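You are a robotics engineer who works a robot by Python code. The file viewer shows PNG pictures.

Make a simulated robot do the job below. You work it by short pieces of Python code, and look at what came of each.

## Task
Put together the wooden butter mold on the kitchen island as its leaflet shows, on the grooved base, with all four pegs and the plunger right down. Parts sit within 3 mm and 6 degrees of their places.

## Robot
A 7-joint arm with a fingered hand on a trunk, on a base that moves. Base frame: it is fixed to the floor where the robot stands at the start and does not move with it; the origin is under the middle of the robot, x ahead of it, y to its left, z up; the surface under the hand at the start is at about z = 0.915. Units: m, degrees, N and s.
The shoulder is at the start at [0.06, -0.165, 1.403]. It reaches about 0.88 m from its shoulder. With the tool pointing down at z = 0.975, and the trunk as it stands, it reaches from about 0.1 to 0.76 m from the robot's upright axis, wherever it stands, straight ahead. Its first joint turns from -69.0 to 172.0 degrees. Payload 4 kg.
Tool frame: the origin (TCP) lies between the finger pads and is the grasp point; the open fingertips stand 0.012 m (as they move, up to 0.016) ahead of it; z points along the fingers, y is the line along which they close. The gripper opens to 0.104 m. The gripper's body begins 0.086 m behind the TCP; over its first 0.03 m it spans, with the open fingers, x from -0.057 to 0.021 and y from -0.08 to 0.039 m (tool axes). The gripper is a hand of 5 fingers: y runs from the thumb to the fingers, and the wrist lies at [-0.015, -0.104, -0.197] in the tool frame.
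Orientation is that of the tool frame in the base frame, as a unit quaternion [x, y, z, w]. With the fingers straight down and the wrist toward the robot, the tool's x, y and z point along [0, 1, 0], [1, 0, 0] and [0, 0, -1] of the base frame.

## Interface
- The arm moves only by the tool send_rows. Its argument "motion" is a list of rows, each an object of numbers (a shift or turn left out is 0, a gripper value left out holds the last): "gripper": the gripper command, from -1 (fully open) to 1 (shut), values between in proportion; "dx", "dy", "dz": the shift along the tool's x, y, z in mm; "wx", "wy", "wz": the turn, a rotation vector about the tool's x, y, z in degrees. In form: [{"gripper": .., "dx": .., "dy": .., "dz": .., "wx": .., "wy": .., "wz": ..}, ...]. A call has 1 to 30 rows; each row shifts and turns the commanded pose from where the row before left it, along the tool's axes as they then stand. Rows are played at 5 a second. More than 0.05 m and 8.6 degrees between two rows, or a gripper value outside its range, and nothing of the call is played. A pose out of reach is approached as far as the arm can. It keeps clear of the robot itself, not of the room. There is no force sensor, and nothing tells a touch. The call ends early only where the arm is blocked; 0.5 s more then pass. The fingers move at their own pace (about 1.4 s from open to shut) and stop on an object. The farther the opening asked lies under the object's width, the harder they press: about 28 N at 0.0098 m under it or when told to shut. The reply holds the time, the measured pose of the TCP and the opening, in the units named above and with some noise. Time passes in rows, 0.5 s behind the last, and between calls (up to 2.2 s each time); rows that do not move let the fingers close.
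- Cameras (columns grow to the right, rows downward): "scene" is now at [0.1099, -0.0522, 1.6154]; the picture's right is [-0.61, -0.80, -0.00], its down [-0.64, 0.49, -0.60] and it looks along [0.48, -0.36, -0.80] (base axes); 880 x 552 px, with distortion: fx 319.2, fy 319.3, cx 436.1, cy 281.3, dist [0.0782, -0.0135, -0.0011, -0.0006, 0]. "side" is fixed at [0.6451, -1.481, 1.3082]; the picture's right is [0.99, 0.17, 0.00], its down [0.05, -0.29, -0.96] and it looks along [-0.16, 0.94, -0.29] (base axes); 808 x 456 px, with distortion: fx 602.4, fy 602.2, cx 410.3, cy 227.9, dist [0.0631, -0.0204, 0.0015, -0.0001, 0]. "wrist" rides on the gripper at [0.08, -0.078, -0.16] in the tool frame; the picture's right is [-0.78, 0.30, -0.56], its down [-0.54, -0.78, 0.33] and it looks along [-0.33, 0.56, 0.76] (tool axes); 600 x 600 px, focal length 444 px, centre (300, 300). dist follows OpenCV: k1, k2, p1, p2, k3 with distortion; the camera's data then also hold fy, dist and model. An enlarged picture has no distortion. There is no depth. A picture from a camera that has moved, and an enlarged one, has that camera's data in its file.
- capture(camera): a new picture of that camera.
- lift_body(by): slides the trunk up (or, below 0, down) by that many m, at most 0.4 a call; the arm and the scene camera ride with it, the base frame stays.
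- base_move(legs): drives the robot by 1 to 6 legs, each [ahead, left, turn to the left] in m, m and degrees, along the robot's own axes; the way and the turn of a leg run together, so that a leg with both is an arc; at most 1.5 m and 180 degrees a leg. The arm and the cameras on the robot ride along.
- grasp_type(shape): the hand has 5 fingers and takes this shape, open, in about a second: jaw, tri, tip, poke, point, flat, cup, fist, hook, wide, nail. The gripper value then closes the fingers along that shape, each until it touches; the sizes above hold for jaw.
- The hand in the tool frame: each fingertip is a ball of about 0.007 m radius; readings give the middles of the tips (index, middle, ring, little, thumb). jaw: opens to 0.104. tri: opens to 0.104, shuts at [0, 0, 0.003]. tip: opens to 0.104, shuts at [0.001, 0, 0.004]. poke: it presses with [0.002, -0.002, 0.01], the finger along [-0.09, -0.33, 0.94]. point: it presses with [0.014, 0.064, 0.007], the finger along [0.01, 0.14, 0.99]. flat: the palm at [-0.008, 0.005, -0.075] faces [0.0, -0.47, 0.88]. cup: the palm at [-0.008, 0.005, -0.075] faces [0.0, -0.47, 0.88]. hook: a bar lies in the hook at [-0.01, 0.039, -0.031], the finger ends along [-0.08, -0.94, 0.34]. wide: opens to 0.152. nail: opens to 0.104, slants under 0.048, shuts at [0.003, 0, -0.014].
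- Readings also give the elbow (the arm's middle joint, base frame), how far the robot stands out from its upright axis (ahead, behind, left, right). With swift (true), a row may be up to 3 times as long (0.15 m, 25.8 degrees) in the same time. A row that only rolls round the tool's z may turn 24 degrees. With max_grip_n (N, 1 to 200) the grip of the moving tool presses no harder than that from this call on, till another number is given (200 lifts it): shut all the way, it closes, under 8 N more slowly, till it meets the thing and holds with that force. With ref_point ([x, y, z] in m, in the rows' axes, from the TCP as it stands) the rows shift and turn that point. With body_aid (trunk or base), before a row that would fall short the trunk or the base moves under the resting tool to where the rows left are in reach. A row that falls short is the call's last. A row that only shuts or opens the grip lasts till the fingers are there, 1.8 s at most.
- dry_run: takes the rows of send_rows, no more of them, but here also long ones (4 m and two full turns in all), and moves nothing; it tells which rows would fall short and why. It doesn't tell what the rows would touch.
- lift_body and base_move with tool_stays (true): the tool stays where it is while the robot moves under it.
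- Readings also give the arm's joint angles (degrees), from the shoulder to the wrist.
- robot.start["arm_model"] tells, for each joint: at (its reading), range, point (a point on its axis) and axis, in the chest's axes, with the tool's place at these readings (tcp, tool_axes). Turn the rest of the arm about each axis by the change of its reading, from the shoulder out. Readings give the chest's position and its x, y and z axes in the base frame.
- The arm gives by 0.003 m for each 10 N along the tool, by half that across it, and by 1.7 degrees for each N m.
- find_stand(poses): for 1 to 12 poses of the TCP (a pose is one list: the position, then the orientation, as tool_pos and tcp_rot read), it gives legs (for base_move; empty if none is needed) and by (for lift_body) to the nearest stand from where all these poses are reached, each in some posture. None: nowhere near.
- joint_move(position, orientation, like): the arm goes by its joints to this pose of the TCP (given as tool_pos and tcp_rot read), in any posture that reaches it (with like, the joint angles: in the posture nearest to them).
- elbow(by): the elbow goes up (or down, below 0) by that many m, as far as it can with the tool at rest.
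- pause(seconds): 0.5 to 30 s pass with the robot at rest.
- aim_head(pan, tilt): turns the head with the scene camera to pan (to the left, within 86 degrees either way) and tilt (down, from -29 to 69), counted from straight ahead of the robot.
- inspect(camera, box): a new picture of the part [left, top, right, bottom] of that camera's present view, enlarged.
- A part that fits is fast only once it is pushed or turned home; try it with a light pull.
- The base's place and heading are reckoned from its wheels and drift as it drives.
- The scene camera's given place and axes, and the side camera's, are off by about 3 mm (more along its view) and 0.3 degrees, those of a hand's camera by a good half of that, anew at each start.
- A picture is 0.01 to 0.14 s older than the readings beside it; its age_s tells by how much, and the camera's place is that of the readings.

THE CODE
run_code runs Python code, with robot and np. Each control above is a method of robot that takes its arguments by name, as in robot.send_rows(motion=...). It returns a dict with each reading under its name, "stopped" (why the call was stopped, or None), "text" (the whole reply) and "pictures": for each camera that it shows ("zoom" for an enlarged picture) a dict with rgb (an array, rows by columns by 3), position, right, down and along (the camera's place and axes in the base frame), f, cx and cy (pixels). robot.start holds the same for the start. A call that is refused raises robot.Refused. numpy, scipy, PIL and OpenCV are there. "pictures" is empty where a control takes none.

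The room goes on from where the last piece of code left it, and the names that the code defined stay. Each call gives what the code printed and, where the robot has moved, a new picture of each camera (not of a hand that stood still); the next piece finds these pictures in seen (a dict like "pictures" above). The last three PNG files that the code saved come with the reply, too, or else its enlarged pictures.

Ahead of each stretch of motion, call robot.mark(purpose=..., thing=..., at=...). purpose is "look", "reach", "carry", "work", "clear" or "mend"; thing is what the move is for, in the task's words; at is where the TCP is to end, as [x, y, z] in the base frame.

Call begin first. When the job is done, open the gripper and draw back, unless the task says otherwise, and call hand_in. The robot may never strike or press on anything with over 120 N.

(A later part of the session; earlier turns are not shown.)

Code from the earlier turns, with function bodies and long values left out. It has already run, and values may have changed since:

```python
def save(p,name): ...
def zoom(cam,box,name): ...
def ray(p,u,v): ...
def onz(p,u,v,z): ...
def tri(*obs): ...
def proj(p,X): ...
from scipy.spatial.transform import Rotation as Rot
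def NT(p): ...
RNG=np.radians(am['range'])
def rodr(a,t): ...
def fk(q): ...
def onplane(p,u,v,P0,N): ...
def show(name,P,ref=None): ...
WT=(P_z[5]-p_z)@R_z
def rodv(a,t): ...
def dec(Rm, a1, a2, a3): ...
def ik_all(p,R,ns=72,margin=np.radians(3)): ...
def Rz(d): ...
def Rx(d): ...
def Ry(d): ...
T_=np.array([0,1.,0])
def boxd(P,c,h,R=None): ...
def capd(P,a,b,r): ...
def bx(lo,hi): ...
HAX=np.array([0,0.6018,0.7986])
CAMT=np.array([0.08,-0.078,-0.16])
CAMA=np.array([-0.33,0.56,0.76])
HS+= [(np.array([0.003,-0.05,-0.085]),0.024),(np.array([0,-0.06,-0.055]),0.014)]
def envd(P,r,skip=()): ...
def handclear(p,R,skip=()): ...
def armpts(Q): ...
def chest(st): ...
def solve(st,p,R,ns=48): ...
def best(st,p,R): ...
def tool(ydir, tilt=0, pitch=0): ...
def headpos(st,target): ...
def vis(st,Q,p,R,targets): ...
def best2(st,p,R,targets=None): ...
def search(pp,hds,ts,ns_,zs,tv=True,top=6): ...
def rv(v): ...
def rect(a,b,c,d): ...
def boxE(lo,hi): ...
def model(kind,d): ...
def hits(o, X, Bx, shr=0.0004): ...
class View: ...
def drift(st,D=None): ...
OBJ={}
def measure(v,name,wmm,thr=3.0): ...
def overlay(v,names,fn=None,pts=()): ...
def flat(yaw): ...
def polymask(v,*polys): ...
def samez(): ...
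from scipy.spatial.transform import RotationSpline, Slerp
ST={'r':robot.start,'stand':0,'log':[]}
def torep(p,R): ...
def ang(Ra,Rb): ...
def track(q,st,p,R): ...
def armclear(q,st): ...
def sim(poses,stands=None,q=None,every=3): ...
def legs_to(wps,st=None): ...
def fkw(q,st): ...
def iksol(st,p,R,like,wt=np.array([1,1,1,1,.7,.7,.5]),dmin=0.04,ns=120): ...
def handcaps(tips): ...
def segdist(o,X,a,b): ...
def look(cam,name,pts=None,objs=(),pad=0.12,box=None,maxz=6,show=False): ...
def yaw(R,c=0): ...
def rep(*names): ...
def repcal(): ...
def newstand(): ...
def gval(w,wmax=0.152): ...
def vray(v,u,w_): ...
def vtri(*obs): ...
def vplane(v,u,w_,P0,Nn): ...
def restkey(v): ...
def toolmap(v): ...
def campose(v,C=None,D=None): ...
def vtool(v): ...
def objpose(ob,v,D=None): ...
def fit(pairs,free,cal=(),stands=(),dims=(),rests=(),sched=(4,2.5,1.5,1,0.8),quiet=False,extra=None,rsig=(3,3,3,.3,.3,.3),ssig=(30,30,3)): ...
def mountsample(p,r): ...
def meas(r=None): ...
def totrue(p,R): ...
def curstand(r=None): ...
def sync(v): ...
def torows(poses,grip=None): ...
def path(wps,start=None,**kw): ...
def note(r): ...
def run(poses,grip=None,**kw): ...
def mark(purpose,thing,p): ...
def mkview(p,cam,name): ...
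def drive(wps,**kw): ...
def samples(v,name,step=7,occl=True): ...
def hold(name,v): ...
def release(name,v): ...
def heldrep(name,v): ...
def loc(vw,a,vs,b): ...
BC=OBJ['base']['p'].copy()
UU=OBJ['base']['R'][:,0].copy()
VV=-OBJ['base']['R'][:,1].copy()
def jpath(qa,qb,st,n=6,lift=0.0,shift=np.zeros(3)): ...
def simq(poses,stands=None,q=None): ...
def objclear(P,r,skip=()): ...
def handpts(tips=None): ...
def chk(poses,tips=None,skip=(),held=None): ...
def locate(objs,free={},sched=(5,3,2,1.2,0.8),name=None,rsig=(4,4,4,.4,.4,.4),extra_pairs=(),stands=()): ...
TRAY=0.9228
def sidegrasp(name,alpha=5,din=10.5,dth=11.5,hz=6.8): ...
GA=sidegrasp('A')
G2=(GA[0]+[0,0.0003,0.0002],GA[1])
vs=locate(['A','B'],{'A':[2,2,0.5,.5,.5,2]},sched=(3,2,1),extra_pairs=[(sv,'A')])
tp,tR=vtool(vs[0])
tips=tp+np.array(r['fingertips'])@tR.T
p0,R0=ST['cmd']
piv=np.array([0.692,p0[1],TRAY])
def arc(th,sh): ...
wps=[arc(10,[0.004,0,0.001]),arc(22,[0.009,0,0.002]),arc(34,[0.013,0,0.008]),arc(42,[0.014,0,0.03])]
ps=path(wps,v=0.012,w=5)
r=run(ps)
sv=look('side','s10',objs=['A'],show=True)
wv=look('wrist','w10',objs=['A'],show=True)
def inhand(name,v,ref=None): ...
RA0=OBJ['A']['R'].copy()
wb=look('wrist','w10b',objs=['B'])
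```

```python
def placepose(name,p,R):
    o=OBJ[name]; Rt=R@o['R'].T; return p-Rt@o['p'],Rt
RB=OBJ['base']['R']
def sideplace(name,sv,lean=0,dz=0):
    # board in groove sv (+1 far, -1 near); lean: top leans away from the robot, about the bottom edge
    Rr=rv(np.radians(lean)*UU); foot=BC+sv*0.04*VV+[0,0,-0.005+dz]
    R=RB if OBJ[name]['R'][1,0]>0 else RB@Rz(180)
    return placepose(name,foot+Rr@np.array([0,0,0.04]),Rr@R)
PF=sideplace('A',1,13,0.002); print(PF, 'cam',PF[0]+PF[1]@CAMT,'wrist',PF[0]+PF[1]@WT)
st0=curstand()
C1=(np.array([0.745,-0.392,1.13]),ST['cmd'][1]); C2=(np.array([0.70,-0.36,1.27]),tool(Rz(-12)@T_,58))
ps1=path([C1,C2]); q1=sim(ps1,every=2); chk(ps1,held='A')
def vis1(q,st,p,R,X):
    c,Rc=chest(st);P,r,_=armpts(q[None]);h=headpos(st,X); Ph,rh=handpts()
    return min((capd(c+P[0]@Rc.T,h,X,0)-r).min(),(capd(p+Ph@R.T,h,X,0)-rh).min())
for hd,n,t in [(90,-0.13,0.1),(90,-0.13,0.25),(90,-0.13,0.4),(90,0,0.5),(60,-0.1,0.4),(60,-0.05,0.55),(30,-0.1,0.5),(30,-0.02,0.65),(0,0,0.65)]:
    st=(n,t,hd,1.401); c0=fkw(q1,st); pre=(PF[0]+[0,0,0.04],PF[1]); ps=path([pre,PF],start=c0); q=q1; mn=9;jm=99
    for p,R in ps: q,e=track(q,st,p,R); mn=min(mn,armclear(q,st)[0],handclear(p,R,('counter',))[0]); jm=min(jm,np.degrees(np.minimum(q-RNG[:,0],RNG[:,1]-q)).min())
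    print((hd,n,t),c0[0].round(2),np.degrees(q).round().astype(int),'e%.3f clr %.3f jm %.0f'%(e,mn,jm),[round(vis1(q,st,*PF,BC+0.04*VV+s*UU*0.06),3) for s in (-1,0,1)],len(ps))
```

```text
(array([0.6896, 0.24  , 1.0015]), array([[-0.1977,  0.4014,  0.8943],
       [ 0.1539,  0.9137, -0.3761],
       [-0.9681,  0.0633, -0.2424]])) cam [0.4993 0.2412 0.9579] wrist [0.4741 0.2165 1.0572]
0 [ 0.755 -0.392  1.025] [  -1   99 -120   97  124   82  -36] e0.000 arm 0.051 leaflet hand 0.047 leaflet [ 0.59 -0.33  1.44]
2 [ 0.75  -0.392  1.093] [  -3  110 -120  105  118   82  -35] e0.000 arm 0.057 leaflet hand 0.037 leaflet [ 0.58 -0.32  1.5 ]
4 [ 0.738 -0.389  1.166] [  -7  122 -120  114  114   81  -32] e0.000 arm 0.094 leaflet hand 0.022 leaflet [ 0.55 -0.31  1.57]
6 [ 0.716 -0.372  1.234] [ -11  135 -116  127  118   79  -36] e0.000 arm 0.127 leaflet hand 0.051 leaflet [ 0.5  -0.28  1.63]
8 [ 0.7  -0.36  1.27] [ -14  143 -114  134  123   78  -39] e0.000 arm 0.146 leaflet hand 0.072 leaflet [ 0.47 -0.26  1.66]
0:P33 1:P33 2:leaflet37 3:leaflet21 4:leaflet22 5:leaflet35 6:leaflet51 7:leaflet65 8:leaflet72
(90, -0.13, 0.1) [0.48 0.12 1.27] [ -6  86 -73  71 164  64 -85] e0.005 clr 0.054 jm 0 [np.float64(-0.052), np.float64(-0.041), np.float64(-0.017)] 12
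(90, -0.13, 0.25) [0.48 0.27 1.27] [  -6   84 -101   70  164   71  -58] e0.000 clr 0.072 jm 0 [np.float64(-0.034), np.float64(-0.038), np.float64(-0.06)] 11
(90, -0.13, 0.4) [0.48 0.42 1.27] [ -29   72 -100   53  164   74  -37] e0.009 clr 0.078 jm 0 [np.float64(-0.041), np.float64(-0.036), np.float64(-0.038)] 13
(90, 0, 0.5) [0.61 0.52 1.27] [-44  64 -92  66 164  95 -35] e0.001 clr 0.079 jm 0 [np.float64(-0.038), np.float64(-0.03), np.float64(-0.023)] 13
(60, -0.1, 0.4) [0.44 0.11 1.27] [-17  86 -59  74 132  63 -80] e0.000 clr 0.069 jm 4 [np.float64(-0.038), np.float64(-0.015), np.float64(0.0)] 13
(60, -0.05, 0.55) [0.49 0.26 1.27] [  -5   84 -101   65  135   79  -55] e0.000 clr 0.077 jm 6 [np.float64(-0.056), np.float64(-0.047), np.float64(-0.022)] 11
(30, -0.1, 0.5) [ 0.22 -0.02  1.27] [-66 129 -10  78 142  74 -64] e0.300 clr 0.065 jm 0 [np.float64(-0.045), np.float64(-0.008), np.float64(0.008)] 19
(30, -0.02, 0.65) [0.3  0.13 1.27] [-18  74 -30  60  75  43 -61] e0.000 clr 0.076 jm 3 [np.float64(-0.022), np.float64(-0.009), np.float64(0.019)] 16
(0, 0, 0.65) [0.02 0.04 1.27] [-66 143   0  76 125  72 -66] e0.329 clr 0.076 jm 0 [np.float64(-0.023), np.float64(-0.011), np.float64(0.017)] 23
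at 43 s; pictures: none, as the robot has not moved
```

```python
for st in [(-0.13,0.0,90,1.4),(-0.13,0.25,90,1.4),(-0.1,0.45,60,1.4),(-0.06,0.6,45,1.4)]:
    Q,D,S_,jm,el=solve(st,*PF,24); print(st)
    for q,d,e in zip(Q,D,el):
        if d>0.02 and q[1]<2.2 and abs(q[2])<2.2 and q[0]<1.6 and (q[5]>0 or abs(q[5])<0.5): print('  ',np.degrees(q).round().astype(int),d.round(3),e.round(2),[float(round(vis1(q,st,*PF,BC+0.04*VV+s*UU*0.06),3)) for s in (-1,0,1)])
```

```text
(-0.13, 0.0, 90, 1.4)
   [ -17   76  -34   65  160   58 -111] 0.028 [0.36 0.05 1.31] [-0.034, -0.028, -0.019]
   [ -27   69  -11   65  153   54 -120] 0.028 [0.35 0.02 1.28] [-0.034, -0.028, -0.019]
   [ -28   61    3   65  146   50 -129] 0.034 [ 0.33 -0.    1.25] [-0.022, -0.028, -0.019]
   [ -26   53   14   65  139   45 -138] 0.05 [ 0.31 -0.01  1.21] [-0.013, -0.028, -0.019]
   [ -22   46   24   65  133   39 -147] 0.068 [ 0.28 -0.01  1.18] [-0.004, -0.028, -0.019]
   [ -17   39   33   65  128   33 -156] 0.084 [ 0.26 -0.    1.15] [0.0, -0.028, -0.019]
   [ -11   33   42   65  124   26 -166] 0.084 [0.23 0.02 1.12] [0.002, -0.028, -0.019]
   [  2  23  62  65 126  12 165] 0.084 [0.19 0.08 1.1 ] [0.002, -0.028, -0.019]
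   [ 10  20  72  65 152   7 126] 0.084 [0.17 0.12 1.09] [0.002, -0.028, -0.019]
   [  18   18   82   65 -147    7   52] 0.084 [0.16 0.16 1.1 ] [0.002, -0.028, -0.019]
   [  26   18   92   65 -125   13   18] 0.084 [0.16 0.2  1.12] [0.002, -0.028, -0.019]
   [  34   19  102   65 -122   20    2] 0.084 [0.16 0.23 1.14] [0.002, -0.028, -0.019]
   [  42   21  112   65 -124   27  -10] 0.084 [0.18 0.26 1.17] [0.002, -0.028, -0.019]
   [  50   25  122   65 -129   34  -20] 0.084 [0.19 0.28 1.2 ] [0.002, -0.028, -0.019]
   [-11  33  42  65 -56 -26  14] 0.084 [0.23 0.02 1.12] [0.002, -0.028, -0.019]
   [ -5  28  52  65 -58 -19   2] 0.084 [0.21 0.05 1.11] [0.002, -0.028, -0.019]
   [  2  23  62  65 -54 -12 -15] 0.084 [0.19 0.08 1.1 ] [0.002, -0.028, -0.019]
   [ 10  20  72  65 -28  -7 -54] 0.084 [0.17 0.12 1.09] [0.002, -0.028, -0.019]
   [  18   18   82   65   33   -7 -128] 0.084 [0.16 0.16 1.1 ] [0.002, -0.028, -0.019]
   [  26   18   92   65   55  -13 -162] 0.084 [0.16 0.2  1.12] [0.002, -0.028, -0.019]
(-0.13, 0.25, 90, 1.4)
   [-58  82 -39  70 157  69 -65] 0.084 [0.37 0.27 1.36] [-0.041, -0.055, -0.052]
   [ -58   36   40   70  110   31 -109] 0.084 [0.25 0.09 1.24] [-0.026, -0.029, -0.008]
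   [ -51   30   49   70  102   22 -114] 0.084 [0.22 0.1  1.21] [-0.026, -0.029, -0.008]
   [ -43   25   58   70   94   14 -118] 0.084 [0.2  0.11 1.17] [-0.026, -0.029, -0.008]
   [ -35   21   67   70   79    5 -115] 0.084 [0.18 0.14 1.14] [-0.026, -0.029, -0.008]
   [-27  19  77  70 -78   4  29] 0.084 [0.16 0.17 1.12] [-0.026, -0.029, -0.008]
   [-18  17  86  70 -94  13  33] 0.084 [0.16 0.21 1.1 ] [-0.026, -0.029, -0.008]
   [ -10   18   96   70 -102   22   29] 0.084 [0.16 0.25 1.09] [-0.026, -0.029, -0.008]
   [  -1   19  106   70 -109   30   24] 0.084 [0.17 0.3  1.09] [-0.026, -0.029, -0.008]
   [   7   22  116   70 -117   39   18] 0.084 [0.18 0.34 1.09] [-0.026, -0.029, -0.008]
   [  15   26  125   70 -124   46   11] 0.084 [0.2  0.38 1.11] [-0.026, -0.029, -0.008]
   [-51  30  49  70 -78 -22  66] 0.084 [0.22 0.1  1.21] [-0.026, -0.029, -0.008]
   [-43  25  58  70 -86 -14  62] 0.084 [0.2  0.11 1.17] [-0.026, -0.029, -0.008]
   [ -35   21   67   70 -101   -5   65] 0.084 [0.18 0.14 1.14] [-0.026, -0.029, -0.008]
   [ -27   19   77   70  102   -4 -151] 0.084 [0.16 0.17 1.12] [-0.026, -0.029, -0.008]
   [ -18   17   86   70   86  -13 -147] 0.084 [0.16 0.21 1.1 ] [-0.026, -0.029, -0.008]
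   [ -10   18   96   70   78  -22 -151] 0.084 [0.16 0.25 1.09] [-0.026, -0.029, -0.008]
(-0.1, 0.45, 60, 1.4)
   [  7  86 -93  69 132  67 -69] 0.084 [0.37 0.25 1.36] [-0.044, -0.012, 0.005]
   [-55  81 -18  69 123  60 -75] 0.084 [0.34 0.22 1.35] [-0.044, -0.012, 0.005]
   [-61  72   0  69 113  52 -80] 0.084 [0.31 0.19 1.33] [-0.044, -0.012, 0.005]
   [-59  64  10  69 104  43 -84] 0.084 [0.28 0.17 1.31] [-0.044, -0.012, 0.005]
   [-55  56  19  69  93  35 -86] 0.084 [0.25 0.15 1.28] [-0.044, -0.012, 0.005]
   [-50  49  28  69  80  26 -85] 0.084 [0.22 0.15 1.24] [-0.044, -0.012, 0.005]
   [-43  42  36  69  61  18 -77] 0.084 [0.2  0.17 1.21] [-0.044, -0.012, 0.005]
   [-37  35  44  69  24  12 -51] 0.084 [0.18 0.19 1.17] [-0.044, -0.012, 0.005]
   [-29  30  53  69 -31  12  -8] 0.084 [0.17 0.22 1.14] [-0.044, -0.012, 0.005]
   [-21  25  61  69 -64  19  14] 0.084 [0.16 0.25 1.12] [-0.044, -0.012, 0.005]
   [-13  22  71  69 -82  27  20] 0.084 [0.17 0.29 1.1 ] [-0.044, -0.012, 0.005]
   [ -5  20  80  69 -95  36  21] 0.084 [0.18 0.33 1.09] [-0.044, -0.012, 0.005]
   [   4   19   90   69 -105   45   18] 0.084 [0.2  0.37 1.09] [-0.044, -0.012, 0.005]
   [  13   20   99   69 -115   53   14] 0.084 [0.22 0.41 1.09] [-0.044, -0.012, 0.005]
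   [  21   22  109   69 -124   61    9] 0.084 [0.25 0.44 1.11] [-0.044, -0.012, 0.005]
   [  30   25  118   69 -134   67    3] 0.084 [0.28 0.46 1.13] [-0.044, -0.012, 0.005]
   [ -50   49   28   69 -100  -26   95] 0.084 [0.22 0.15 1.24] [-0.044, -0.012, 0.005]
   [ -43   42   36   69 -119  -18  103] 0.084 [0.2  0.17 1.21] [-0.044, -0.012, 0.005]
   [ -37   35   44   69 -156  -12  129] 0.084 [0.18 0.19 1.17] [-0.044, -0.012, 0.005]
   [ -21   25   61   69  116  -19 -166] 0.084 [0.16 0.25 1.12] [-0.044, -0.012, 0.005]
   [ -13   22   71   69   98  -27 -160] 0.084 [0.17 0.29 1.1 ] [-0.044, -0.012, 0.005]
(-0.06, 0.6, 45, 1.4)
   [  24   83 -110   59  116   65  -59] 0.084 [0.35 0.3  1.34] [-0.029, -0.012, 0.018]
   [-26  81 -47  59 105  58 -62] 0.084 [0.32 0.28 1.33] [-0.029, -0.012, 0.018]
   [-44  75 -16  59  92  51 -63] 0.084 [0.29 0.26 1.32] [-0.029, -0.012, 0.018]
   [-47  68   0  59  79  43 -62] 0.084 [0.26 0.25 1.3 ] [-0.029, -0.012, 0.018]
   [-45  61  12  59  63  36 -58] 0.084 [0.24 0.24 1.27] [-0.029, -0.012, 0.018]
   [-42  54  22  59  43  30 -50] 0.084 [0.21 0.25 1.24] [-0.029, -0.012, 0.018]
   [-37  47  31  59  17  26 -36] 0.084 [0.2  0.26 1.21] [-0.029, -0.012, 0.018]
   [-31  42  40  59 -11  26 -19] 0.084 [0.19 0.28 1.18] [-0.029, -0.012, 0.018]
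   [-24  37  49  59 -38  29  -3] 0.084 [0.18 0.3  1.15] [-0.029, -0.012, 0.018]
   [-17  32  59  59 -59  34   6] 0.084 [0.19 0.33 1.13] [-0.029, -0.012, 0.018]
   [-10  29  68  59 -75  41  11] 0.084 [0.2  0.37 1.11] [-0.029, -0.012, 0.018]
   [ -2  27  78  59 -89  49  12] 0.084 [0.21 0.4  1.11] [-0.029, -0.012, 0.018]
   [   6   26   87   59 -102   56   11] 0.084 [0.24 0.43 1.1 ] [-0.029, -0.012, 0.018]
   [  13   26   97   59 -113   64    9] 0.084 [0.26 0.45 1.11] [-0.029, -0.012, 0.018]
   [  21   28  107   59 -125   70    5] 0.084 [0.29 0.47 1.13] [-0.029, -0.012, 0.018]
   [  29   30  116   59 -136   76    0] 0.084 [0.32 0.48 1.15] [-0.029, -0.012, 0.018]
   [  36   34  125   59 -148   81   -6] 0.084 [0.35 0.49 1.17] [-0.029, -0.012, 0.018]
at 43 s; pictures: none, as the robot has not moved
```

```python
def ridechk(S,q,pose,st_from,held=None,every=2):
    c,Rc=chest(st_from); pl_,Rl=Rc.T@(pose[0]-c),Rc.T@pose[1]; out=[];A=[]
    for st in S:
        c,Rc=chest(st); out.append((c+Rc@pl_,Rc@Rl)); a=armclear(q,st); A.append('%s%.0f'%(a[1],a[0]*1e3))
    print('arm',' '.join(A[::every])); chk(out,held=held); print('foot',round(max(s[0]+0.24*(abs(np.cos(np.radians(s[2])))+abs(np.sin(np.radians(s[2])))) for s in S),3)); return out[-1]
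C1=(np.array([0.76,-0.392,1.14]),ST['cmd'][1]); C2=(np.array([0.72,-0.37,1.28]),tool(T_,55))
ps1=path([C1,C2]); q1=sim(ps1,every=3); chk(ps1,held='A')
WAY=[(-0.15,-0.15,65),(-0.14,0.47,65)]
L,S=legs_to(WAY); print(L); c0=ridechk(S,q1,C2,st0,'A'); print(c0[0])
pre=(PF[0]+[0,0,0.035],PF[1]); ps2=path([(np.array([0.6,0.245,1.15]),Slerp([0,1],Rot.from_matrix([c0[1],PF[1]]))(0.5).as_matrix()),pre],start=c0); sim(ps2,S[-1],q1,every=2); chk(ps2,held='A')
```

```text
0 [ 0.757 -0.392  1.025] [  -1   99 -120   97  124   82  -36] e0.000 arm 0.053 leaflet hand 0.049 leaflet [ 0.59 -0.33  1.44]
3 [ 0.76  -0.392  1.133] [  -5  116 -120  106  115   80  -30] e0.000 arm 0.088 leaflet hand 0.036 leaflet [ 0.56 -0.32  1.53]
6 [ 0.736 -0.379  1.243] [ -11  133 -120  118  109   82  -30] e0.000 arm 0.151 leaflet hand 0.075 leaflet [ 0.51 -0.29  1.62]
8 [ 0.72 -0.37  1.28] [ -13  139 -121  123  107   84  -31] e0.000 arm 0.173 leaflet hand 0.096 leaflet [ 0.49 -0.27  1.64]
0:P33 1:P33 2:leaflet45 3:leaflet36 4:leaflet43 5:leaflet57 6:leaflet75 7:leaflet89 8:leaflet96
[[0.1707, 0.282, -25.0], [0.5661, 0.253, 0.0]]
arm leaflet166 leaflet166 leaflet184 leaflet217 leaflet259 frame279 frame236 frame197 frame187 frame225
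0:leaflet92 1:leaflet96 2:leaflet89 3:leaflet64 4:leaflet45 5:leaflet35 6:leaflet28 7:leaflet41 8:leaflet56 9:leaflet72 10:leaflet88 11:shelfU64 12:shelfU56 13:frame33 14:frame18 15:frame36 16:shelfU64 17:shelfU89 18:shelfU105 19:shelfU123
foot 0.309
[0.4367 0.2076 1.28  ]
0 [0.451 0.212 1.271] [ -13  138 -118  122  110   82  -32] e0.000 arm 0.254 frame hand 0.164 shelfU [0.27 0.39 1.64]
2 [0.507 0.23  1.233] [ -12  133 -108  116  119   76  -38] e0.000 arm 0.202 shelfU hand 0.129 shelfU [0.29 0.38 1.61]
4 [0.564 0.242 1.184] [-11 123 -99 107 128  72 -45] e0.000 arm 0.145 shelfU hand 0.119 shelfU [0.31 0.36 1.57]
6 [0.618 0.245 1.13 ] [-10 112 -93  93 133  69 -51] e0.000 arm 0.099 shelfU hand 0.095 shelfU [0.33 0.33 1.51]
8 [0.666 0.243 1.071] [ -8  97 -89  75 135  67 -55] e0.000 arm 0.084 shelfU hand 0.080 shelfU [0.34 0.31 1.42]
10 [0.69  0.24  1.036] [ -7  88 -88  62 135  65 -56] e0.000 arm 0.094 shelfU hand 0.090 shelfU [0.34 0.31 1.37]
0:shelfU109 1:shelfU85 2:shelfU65 3:shelfU60 4:shelfU65 5:shelfU71 6:shelfU85 7:shelfU84 8:base65 9:base42 10:base30
at 43 s; pictures: none, as the robot has not moved
```

```python
C2=(np.array([0.715,-0.37,1.295]),tool(T_,55)); ps1=path([C1,C2],v=0.035)
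mark('carry','side board',C2[0]); r=run(ps1)
WAY=[(-0.22,-0.15,65),(-0.145,0.47,65)]
L,S=legs_to(WAY); c0=ridechk(S,np.radians(r['joint angles']),ST['cmd'],curstand(),'A')
wv=look('wrist','w11',objs=['A']); fit([(wv,'A')],{'A':[3,3,3,3,8,3]},sched=(5,3,2,1)); inhand('A',wv,RA0); overlay(wv,['A'],'o1.png')
```

```text
t 46.2 stop None tcp [ 0.7156 -0.3721  1.2942] err mm [ 0.6 -2.1 -0.8] deg [0.22 0.39 0.03] w 0.1046
   q [-18.1, 139.1, -122.0, 123.9, 107.5, 89.1, -28.3] arm 0.186 leaflet elbow [ 0.487 -0.251  1.638] stand [ 0.086 -0.376 90.004  1.401]
arm leaflet180 leaflet187 leaflet218 leaflet266 leaflet323 frame314 frame274 frame240 frame220 frame243
0:leaflet108 1:leaflet108 2:leaflet79 3:leaflet57 4:leaflet45 5:leaflet48 6:leaflet70 7:leaflet89 8:leaflet115 9:leaflet142 10:leaflet149 11:shelfU116 12:shelfU106 13:frame79 14:frame59 15:frame64 16:shelfU92 17:shelfU111 18:shelfU127 19:shelfU140
foot 0.302
w11/A:103,0.28
A p [32.7 -1.6  4. ] rel rot [1.36 1.45 0.39] tips in part [[59.0, 5.2, 30.1], [60.1, 6.9, 47.9], [-62.7, 5.4, 28.0]]
at 46 s; pictures: scene, wrist, side, o1.png
```

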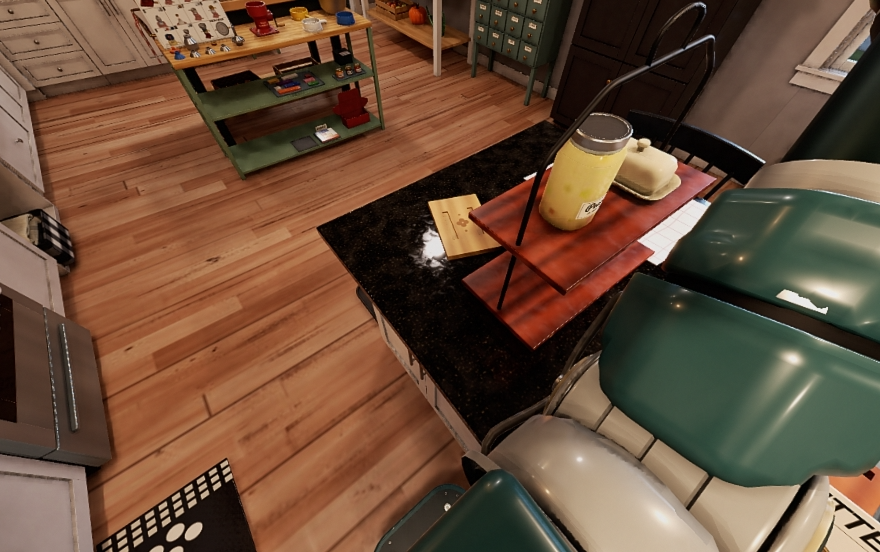

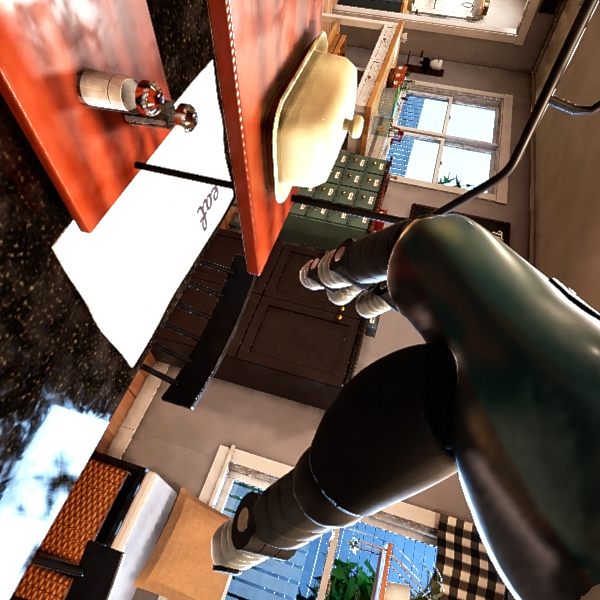

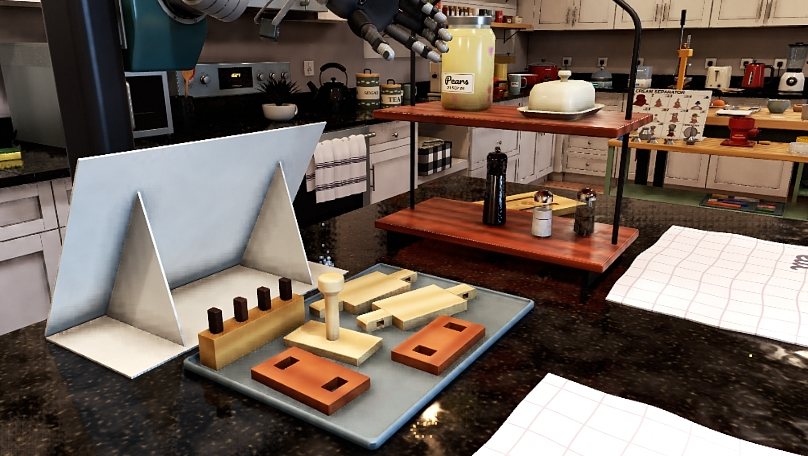

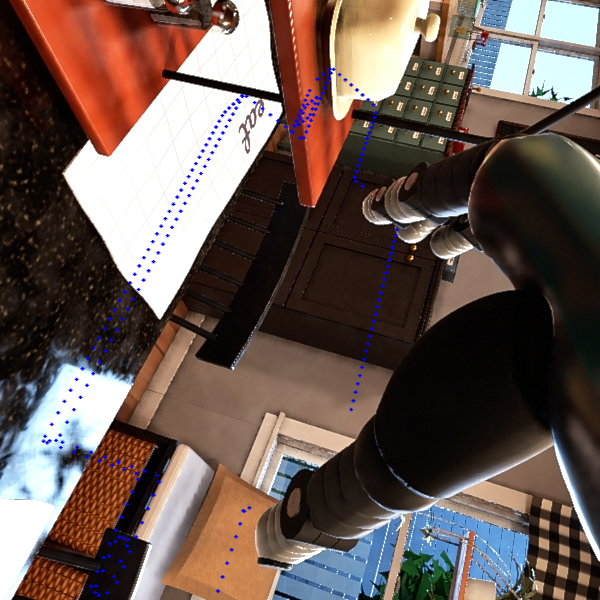

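```python
print(ST['r']['fingertips'])
OBJ['A'].update(held=False,p=np.array([0.735,-0.39,0.9307]),R=flat(82))
sv=look('side','s12',box=[295,255,490,365],show=True)
for uv in [(332,277),(0,0)]: pass
fit([(sv,'A'),(sv,'B')],{'A':[20,20,0,0,0,15],'B':[5,5,0,0,0,5]},sched=(12,8,6,4,2.5,1.5,1)); rep('A','B')
overlay(sv,['A','B','P','E1'],'o1.png')
```

```text
[[0.0061, 0.0593, 0.0028], [-0.0116, 0.0615, 0.0032], [-0.0261, 0.0606, -0.001], [-0.042, 0.0591, -0.0197], [0.0002, -0.0623, 0.0012]]
s12/A:273,0.15 s12/B:164,0.16
A [ 0.7406 -0.3915  0.9307] yaw 70.62
B [ 0.641  -0.3918  0.9307] yaw 79.81
at 46 s; pictures: s12.png, o1.png
```

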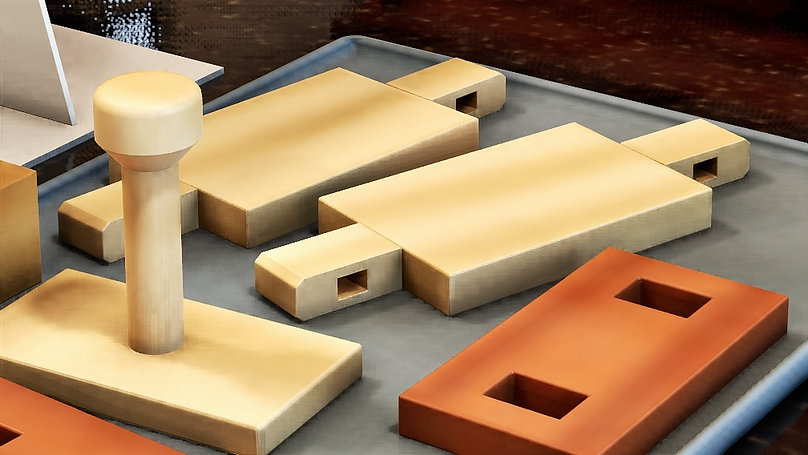

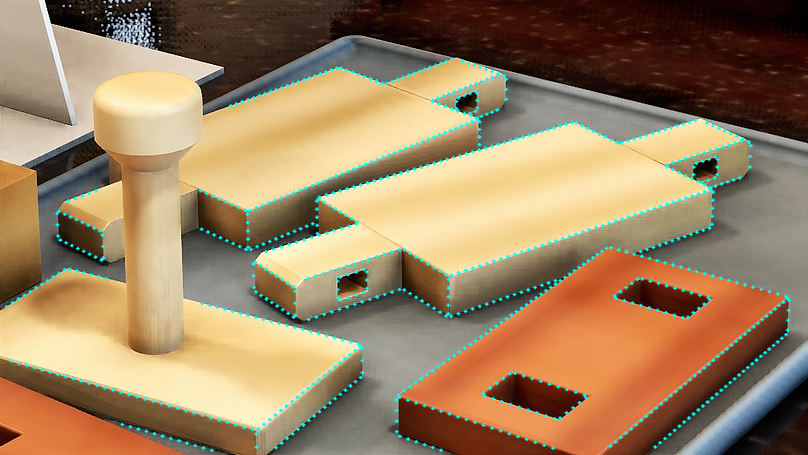

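```python
GA=sidegrasp('A',alpha=6,din=9,dth=11.5,hz=6.3); print(GA)
GA0=(GA[0]+[0,0,0.03],GA[1])
ps=path([(np.array([0.755,-0.395,1.13]),tool(Rz(-14)@T_,25)),GA0]); sim(ps); chk(ps)
mark('mend','side board',GA[0])
r=run(ps,grip=gval(0.135))
vs=locate(['A','B'],{'A':[1,1,0,0,0,1]}); sync(vs[0]); rep('A','B'); overlay(vs[0],['A','B'],'o1.png')
```

```text
(array([ 0.7712, -0.4036,  0.9291]), array([[-0.912 ,  0.3996,  0.0924],
       [ 0.3966,  0.9167, -0.0497],
       [-0.1045, -0.0087, -0.9945]]))
0 [ 0.719 -0.373  1.282] [ -18  138 -121  122  108   87  -26] e0.000 arm 0.182 leaflet hand 0.106 leaflet [ 0.49 -0.25  1.63]
3 [ 0.745 -0.389  1.188] [ -19  126 -115  110  106   75   -6] e0.000 arm 0.159 leaflet hand 0.086 leaflet [ 0.54 -0.27  1.58]
6 [ 0.762 -0.399  1.076] [ -17  111 -111   93  103   67   12] e0.000 arm 0.141 leaflet hand 0.076 leaflet [ 0.58 -0.29  1.5 ]
9 [ 0.771 -0.403  0.972] [ -15   94 -110   74  100   64   29] e0.000 arm 0.147 leaflet hand 0.112 leaflet [ 0.59 -0.32  1.41]
10 [ 0.771 -0.404  0.959] [ -15   92 -110   71  100   64   31] e0.000 arm 0.145 leaflet hand 0.119 leaflet [ 0.59 -0.33  1.4 ]
0:leaflet106 1:leaflet100 2:leaflet93 3:leaflet86 4:leaflet78 5:leaflet74 6:leaflet76 7:P67 8:A51 9:A22 10:A9
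t 48.8 stop None tcp [ 0.7716 -0.4044  0.9585] err mm [ 0.4 -0.9 -0.6] deg [ 0.2   0.29 -0.02] w 0.1341
   q [-14.1, 92.0, -111.4, 71.9, 100.6, 64.3, 30.2] arm 0.142 leaflet elbow [ 0.592 -0.326  1.396] stand [ 0.086 -0.376 90.004  1.401]
w51_0/A:258,0.06 w51_1/B:79,0.05
sync [ 0.7713 -0.4046  0.9571] terr [ 1.97 -0.83 -0.58  0.05  0.02  0.22]
A [ 0.7409 -0.3913  0.9307] yaw 70.72
B [ 0.641  -0.3918  0.9307] yaw 79.81
at 49 s; pictures: scene, wrist, side, o1.png
```

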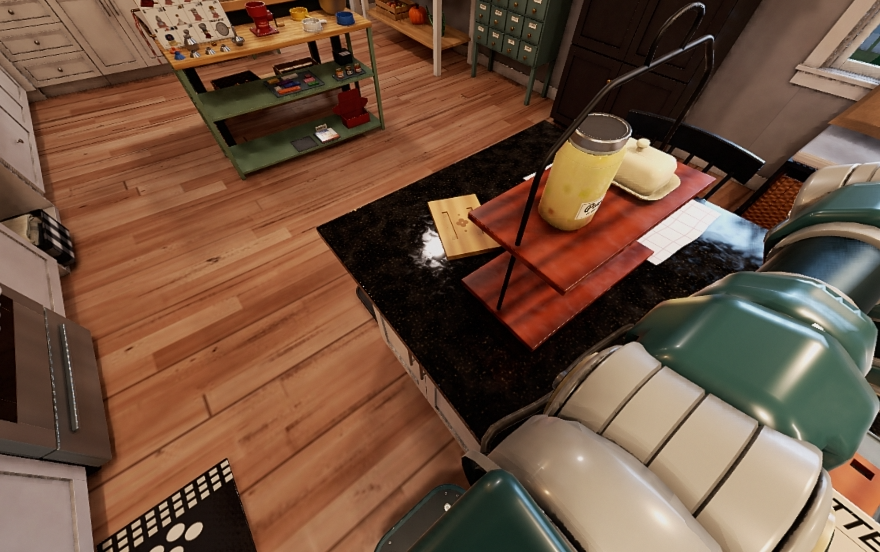

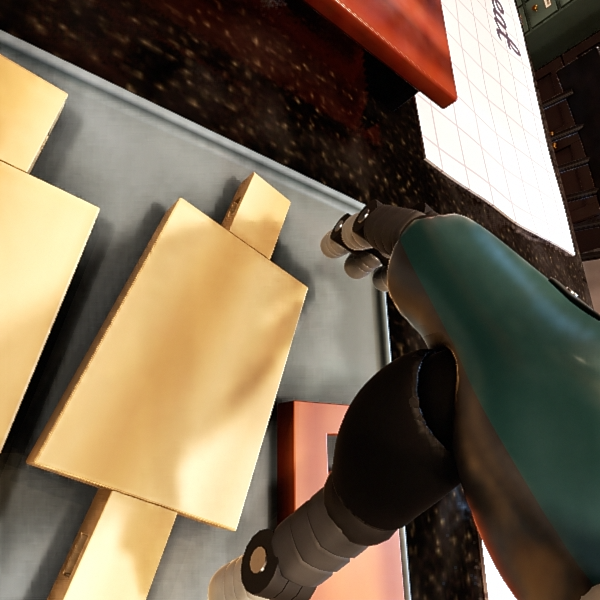

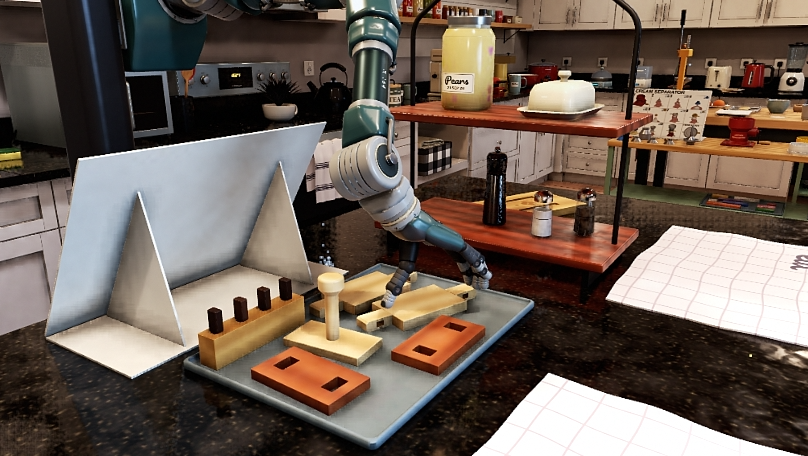

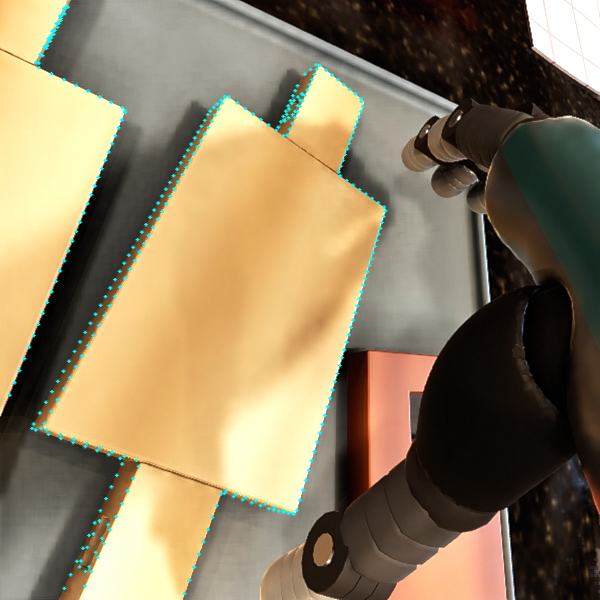

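```python
GA=sidegrasp('A',alpha=6,din=9,dth=11.5,hz=6.0)
ST['cmd']=(ST['cmd'][0]+np.array([0,0.0005,0.0008]),ST['cmd'][1])
ps=path([(GA[0]+[0,0,0.012],GA[1]),GA],v=0.012)
r=run(ps+[GA]*3,grip=[gval(0.134)]*len(ps)+[gval(0.126),gval(0.119),gval(0.114)],max_grip_n=22); print(r['fingertips'])
sv=look('side','s13',objs=['A'])
vs=locate(['A','B'],{'A':[2,2,0.5,.5,.5,2]},sched=(3,2,1),extra_pairs=[(sv,'A')]); tp,tR=vtool(vs[0]); print('off',(tp-GA[0])*1e3); rep('A')
hold('A',vs[0]); RA0=OBJ['A']['R'].copy(); inhand('A',vs[0],RA0)
tips=tp+np.array(r['fingertips'])@tR.T; overlay(sv,['A'],'o2.png',tips)
```

```text
t 51.8 stop None tcp [ 0.7704 -0.402   0.9291] err mm [-1.1  1.3  0.3] deg [ 0.06 -0.17  0.06] w 0.1194
   q [-13.8, 88.0, -110.5, 68.1, 102.0, 62.4, 29.4] arm 0.129 leaflet elbow [ 0.591 -0.331  1.375] stand [ 0.086 -0.376 90.004  1.403]
[[0.0073, 0.0688, -0.0036], [-0.0106, 0.0626, 0.0003], [-0.0269, 0.0628, -0.0018], [-0.0429, 0.0602, -0.0208], [-0.0013, -0.0614, -0.001]]
w54_0/A:223,0.06 w54_1/B:84,0.10 s13/A:192,0.20
off [0.0032 0.0516 0.369 ]
A [ 0.7412 -0.3898  0.9311] yaw 70.83
A p [32.8  0.3 -5.4] rel rot [0. 0. 0.] tips in part [[66.4, 0.2, 30.6], [58.8, -1.7, 48.3], [-64.1, -0.1, 29.6]]
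at 52 s; pictures: scene, wrist, side, o2.png
```

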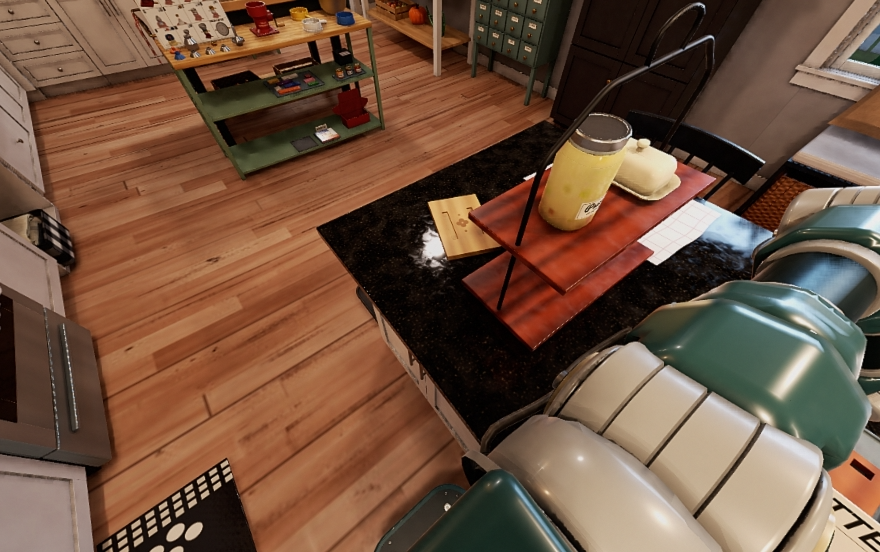

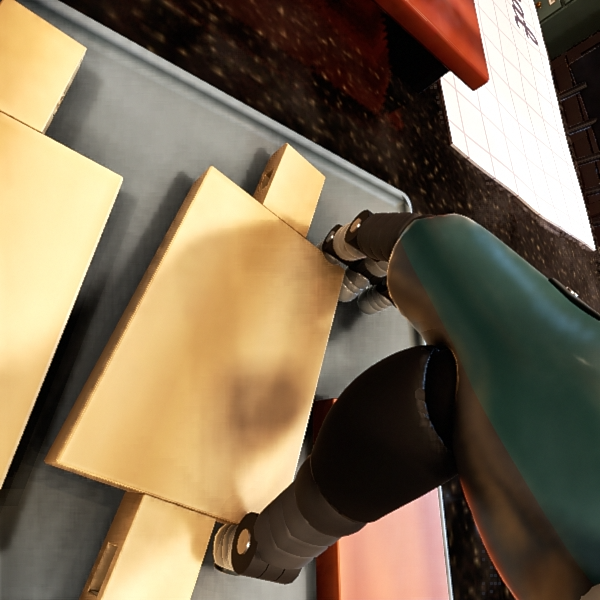

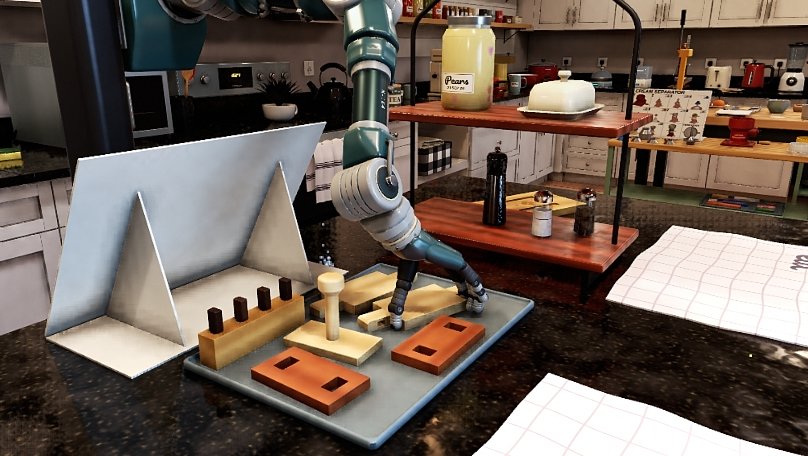

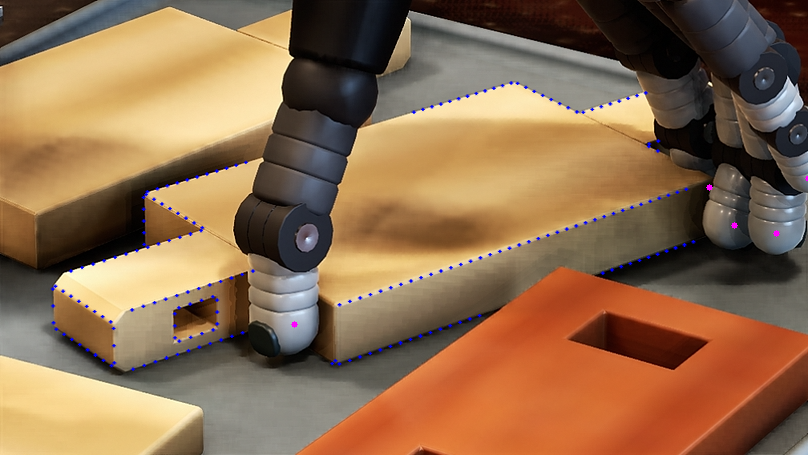

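```python
def boardpose(foot,yw,th,dz=0,H=0.04,T=0.008):
    # foot: middle of the near lower edge on the tray; yw: heading of the long axis; th: 0 flat .. 90 upright
    R=Rz(yw-90)@Ry(-th)@flat(90); return np.array([foot[0],foot[1],TRAY+dz])+R@np.array([0,T,H]),R
pA,RA=objpose(OBJ['A'],vs[0]); f0=pA-RA@np.array([0,0.008,0.04]); y0=yaw(RA); print(f0,y0)
ST['map']=toolmap(vs[0])
FS=np.array([0.776,-0.36])
keys=[(f0[:2],y0,6,0.0003),(f0[:2]+[0.003,0.001],y0+1,14,0.0005),(f0[:2]+[0.022,0.008],y0+7,27,0.001),(f0[:2]+[0.055,0.015],y0+15,40,0.001),(FS,90,50,0.001)]
wps=[placepose('A',*boardpose(*k)) for k in keys]
ps=path(wps,v=0.014,w=5.5); q=sim(ps); chk(ps,held='A')
fin=[placepose('A',*boardpose(FS,90,th)) for th in (60,68)]; p2=path(fin,start=wps[-1],w=5); sim(p2,q=q,every=2); chk(p2,held='A')
```

```text
[ 0.7034 -0.3766  0.9232] 70.83389878418939
0 [ 0.771 -0.403  0.932] [ -13   88 -110   69  103   61   27] e0.000 arm 0.130 leaflet hand 0.126 strut [ 0.59 -0.33  1.38]
3 [ 0.773 -0.397  0.951] [ -11   94 -108   82  118   60    0] e0.000 arm 0.106 leaflet hand 0.090 strut [ 0.59 -0.32  1.41]
6 [ 0.793 -0.379  0.967] [ -10   94 -106   85  127   64  -21] e0.000 arm 0.096 leaflet hand 0.084 strut [ 0.59 -0.32  1.41]
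9 [ 0.815 -0.365  0.979] [ -10   91 -106   82  131   73  -35] e0.000 arm 0.096 leaflet hand 0.093 strut [ 0.59 -0.32  1.39]
11 [ 0.818 -0.363  0.984] [ -10   90 -106   81  134   78  -40] e0.000 arm 0.092 leaflet hand 0.094 strut [ 0.59 -0.33  1.38]
0:tray0 1:tray1 2:tray1 3:tray1 4:tray1 5:tray1 6:tray1 7:tray1 8:tray1 9:tray1 10:tray1 11:tray1
0 [ 0.816 -0.363  0.985] [ -10   89 -106   82  135   79  -42] e0.000 arm 0.088 leaflet hand 0.090 strut [ 0.59 -0.33  1.38]
2 [ 0.808 -0.363  0.989] [  -9   87 -106   83  140   86  -50] e0.000 arm 0.073 leaflet hand 0.078 strut [ 0.59 -0.33  1.37]
4 [ 0.799 -0.363  0.992] [  -9   84 -106   84  144   93  -56] e0.000 arm 0.061 leaflet hand 0.068 strut [ 0.59 -0.33  1.35]
5 [ 0.798 -0.363  0.993] [  -9   83 -106   83  144   94  -57] e0.000 arm 0.060 leaflet hand 0.066 strut [ 0.59 -0.33  1.35]
0:tray1 1:tray1 2:tray0 3:B-4 4:B-13 5:B-17
at 52 s; pictures: none, as the robot has not moved
```

```python
mark('work','side board',wps[-1][0])
r=run(ps,grip=[gval(0.112),gval(0.105)]+[gval(0.085)]*(len(ps)-2)); print(r['fingertips'])
sv=look('side','s14',objs=['A']); wv=look('wrist','w14',objs=['A']); wb=look('wrist','w14b',objs=['B'])
fit([(wv,'A'),(sv,'A'),(wb,'B')],{'A':[5,5,5,5,8,5]},rests=[wv],sched=(6,4,2.5,1.5,1),rsig=(2,2,2,.2,.2,.2)); inhand('A',wv,RA0); heldrep('A',wv)
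overlay(sv,['A','B'],'o2.png'); tp,tR=vtool(wv); c=tp+tR@CAMT; sc2=look('side','s14c',pts=[c+[-0.06,0,-0.05],c+[0.06,0,0.05]],show=True)
```

```text
t 54.7 stop None tcp [ 0.8188 -0.3651  0.9823] err mm [ 0.6 -2.3 -1.4] deg [-0.24 -0.07 -0.24] w 0.1088
   q [-10.8, 90.2, -105.5, 83.3, 134.4, 78.7, -41.0] arm 0.087 leaflet elbow [ 0.592 -0.326  1.386] stand [ 0.087 -0.376 90.004  1.403]
[[0.0073, 0.0688, -0.0036], [-0.0106, 0.0577, 0.002], [-0.0269, 0.0618, -0.002], [-0.043, 0.0589, -0.021], [0.0, -0.0607, -0.0003]]
w14/A:207,0.10 s14/A:211,0.10 w14b/B:2,0.46
A p [33.4  1.7 -4. ] rel rot [-1.16  0.32  0.31] tips in part [[65.1, 0.4, 30.7], [52.6, -2.8, 48.3], [-64.6, 2.0, 29.0]]
A in tool [33.4  1.7 -4. ] world [ 0.7959 -0.3581  0.9579] X [-0.0067  0.9999  0.0123] Z [ 0.6422 -0.0051  0.7665]
at 55 s; pictures: scene, wrist, side, o2.png, s14c.png
```

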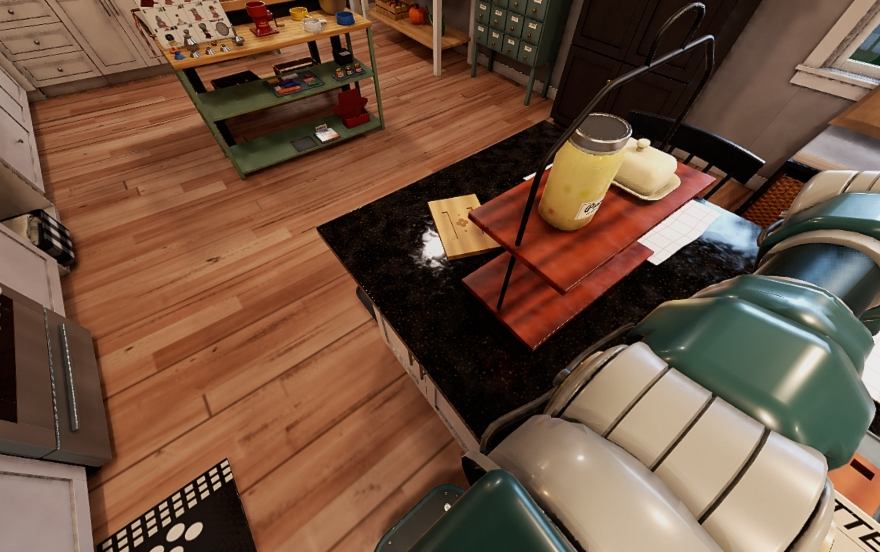

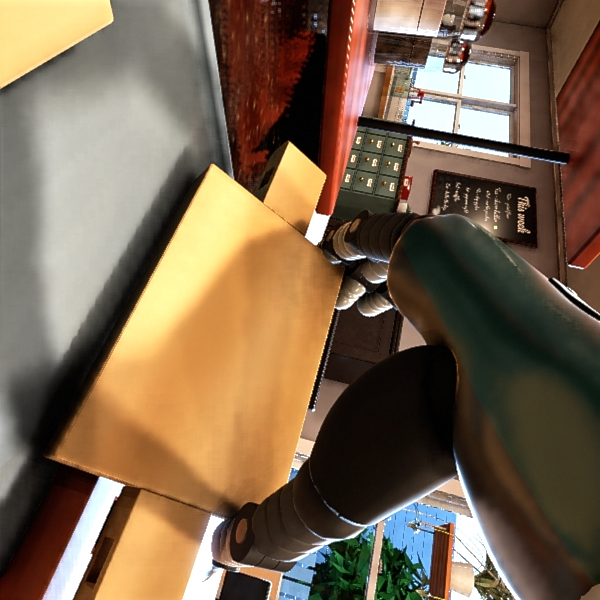

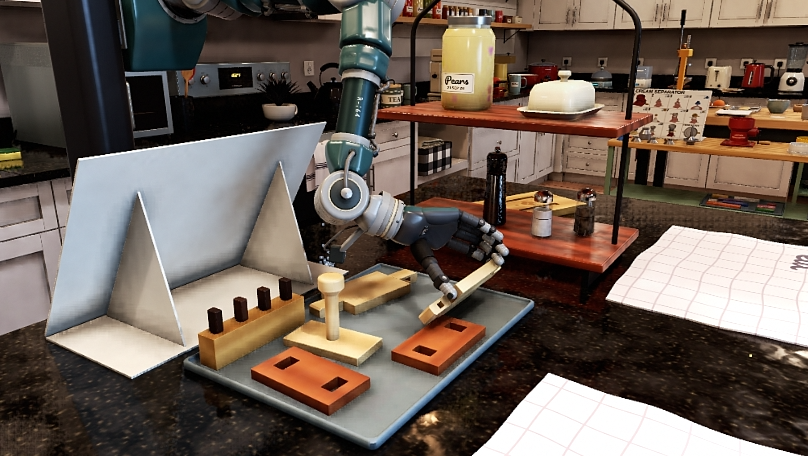

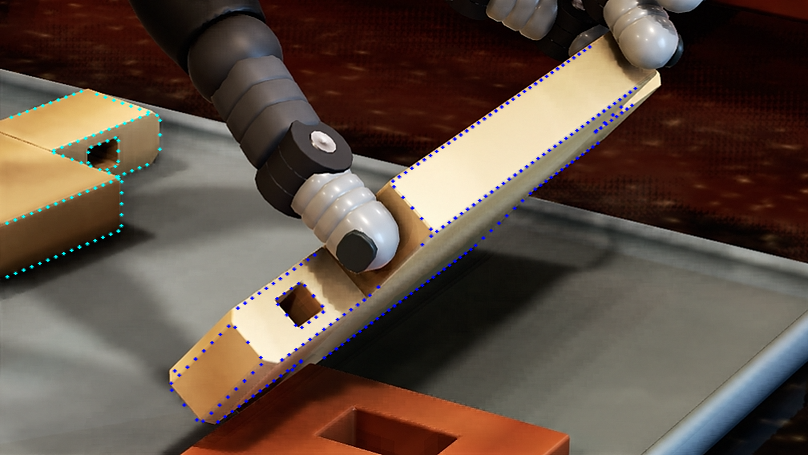

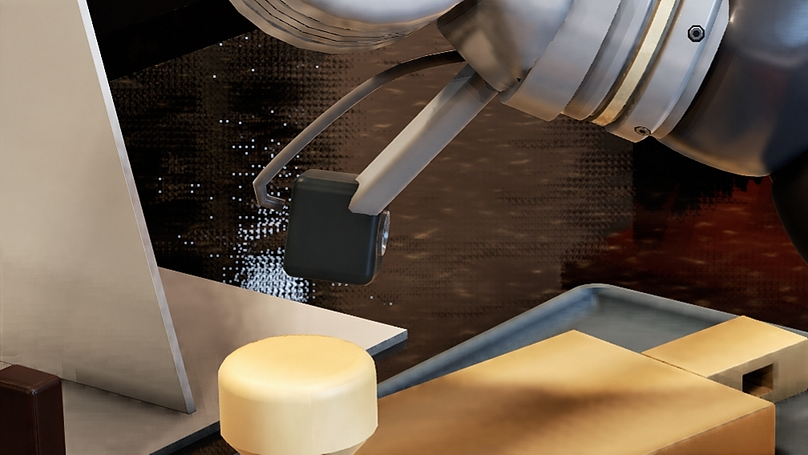

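```python
HS[3]=(CAMT-0.015*CAMA,0.019); HS[4]=((CAMT-0.02*CAMA+WT+HAX*0.06)/2,0.012); HP=np.array([h[0] for h in HS]);HR=np.array([h[1] for h in HS])
pA,RA=objpose(OBJ['A'],wv); foot=pA-RA@np.array([0,0.008,0.04]); print('foot',foot,[ (pA+RA@np.array([x,-0.008,-0.04]))[2] for x in (-.06,.06)])
sync(wv); p0,R0=ST['cmd']; foot[2]=TRAY
tipsT=np.array(ST['r']['fingertips']); gp=(tipsT[0]+tipsT[4])/2          # grip axis in the tool
g0=p0+R0@gp; th0=np.degrees(np.arcsin(RA[2,2]))
def standarc(th,thh,press):
    g=foot+Ry(-(th-th0))@(g0-foot)-[0,0,press]; R=Ry(-(thh-th0))@R0; return g-R@gp,R
wps=[standarc(58,58,0.0003),standarc(65,65,0.001),standarc(75,65.5,0.0018),standarc(84,65.5,0.0018),standarc(90,65.5,0.0012)]
ps=path(wps,v=0.006,w=4.5); sim(ps,every=4); chk(ps)
r=run(ps,max_grip_n=16); print(r['fingertips'])
sv=look('side','s15',objs=['A'],pad=0.3,show=True); wv=look('wrist','w15',objs=['A'],show=True)
```

```text
foot [ 0.7763 -0.3578  0.9221] [np.float64(0.9213690964200296), np.float64(0.922848482439948)]
sync [ 0.8175 -0.3624  0.9833] terr [ 1.82  0.85  0.32 -0.    0.04 -0.04]
0 [ 0.816 -0.362  0.985] [ -10   89 -105   83  135   79  -43] e0.000 arm 0.086 leaflet hand 0.100 strut [ 0.59 -0.33  1.38]
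4 [ 0.798 -0.362  0.991] [ -10   85 -104   84  143   92  -56] e0.000 arm 0.061 leaflet hand 0.076 strut [ 0.59 -0.33  1.35]
8 [ 0.776 -0.362  0.993] [ -10   85 -104   89  143   95  -59] e0.000 arm 0.048 leaflet hand 0.058 strut [ 0.59 -0.33  1.36]
10 [ 0.77  -0.362  0.994] [ -10   85 -104   90  143   96  -59] e0.000 arm 0.044 leaflet hand 0.054 strut [ 0.59 -0.33  1.36]
0:E138 1:B32 2:B20 3:B7 4:B3 5:B3 6:B3 7:B4 8:B6 9:B8 10:B9
t 57.2 stop None tcp [ 0.7708 -0.3619  0.994 ] err mm [0.5 0.4 0.5] deg [0.12 0.01 0.01] w 0.1172
   q [-10.8, 85.3, -103.9, 91.0, 143.0, 97.5, -59.6] arm 0.041 leaflet elbow [ 0.589 -0.33   1.357] stand [ 0.086 -0.376 90.004  1.403]
[[0.0064, 0.0679, -0.0027], [-0.0115, 0.0606, 0.0017], [-0.0269, 0.0618, -0.002], [-0.043, 0.0589, -0.021], [0.0003, -0.0617, -0.0009]]
at 57 s; pictures: scene, wrist, side, s15.png, w15.png
```

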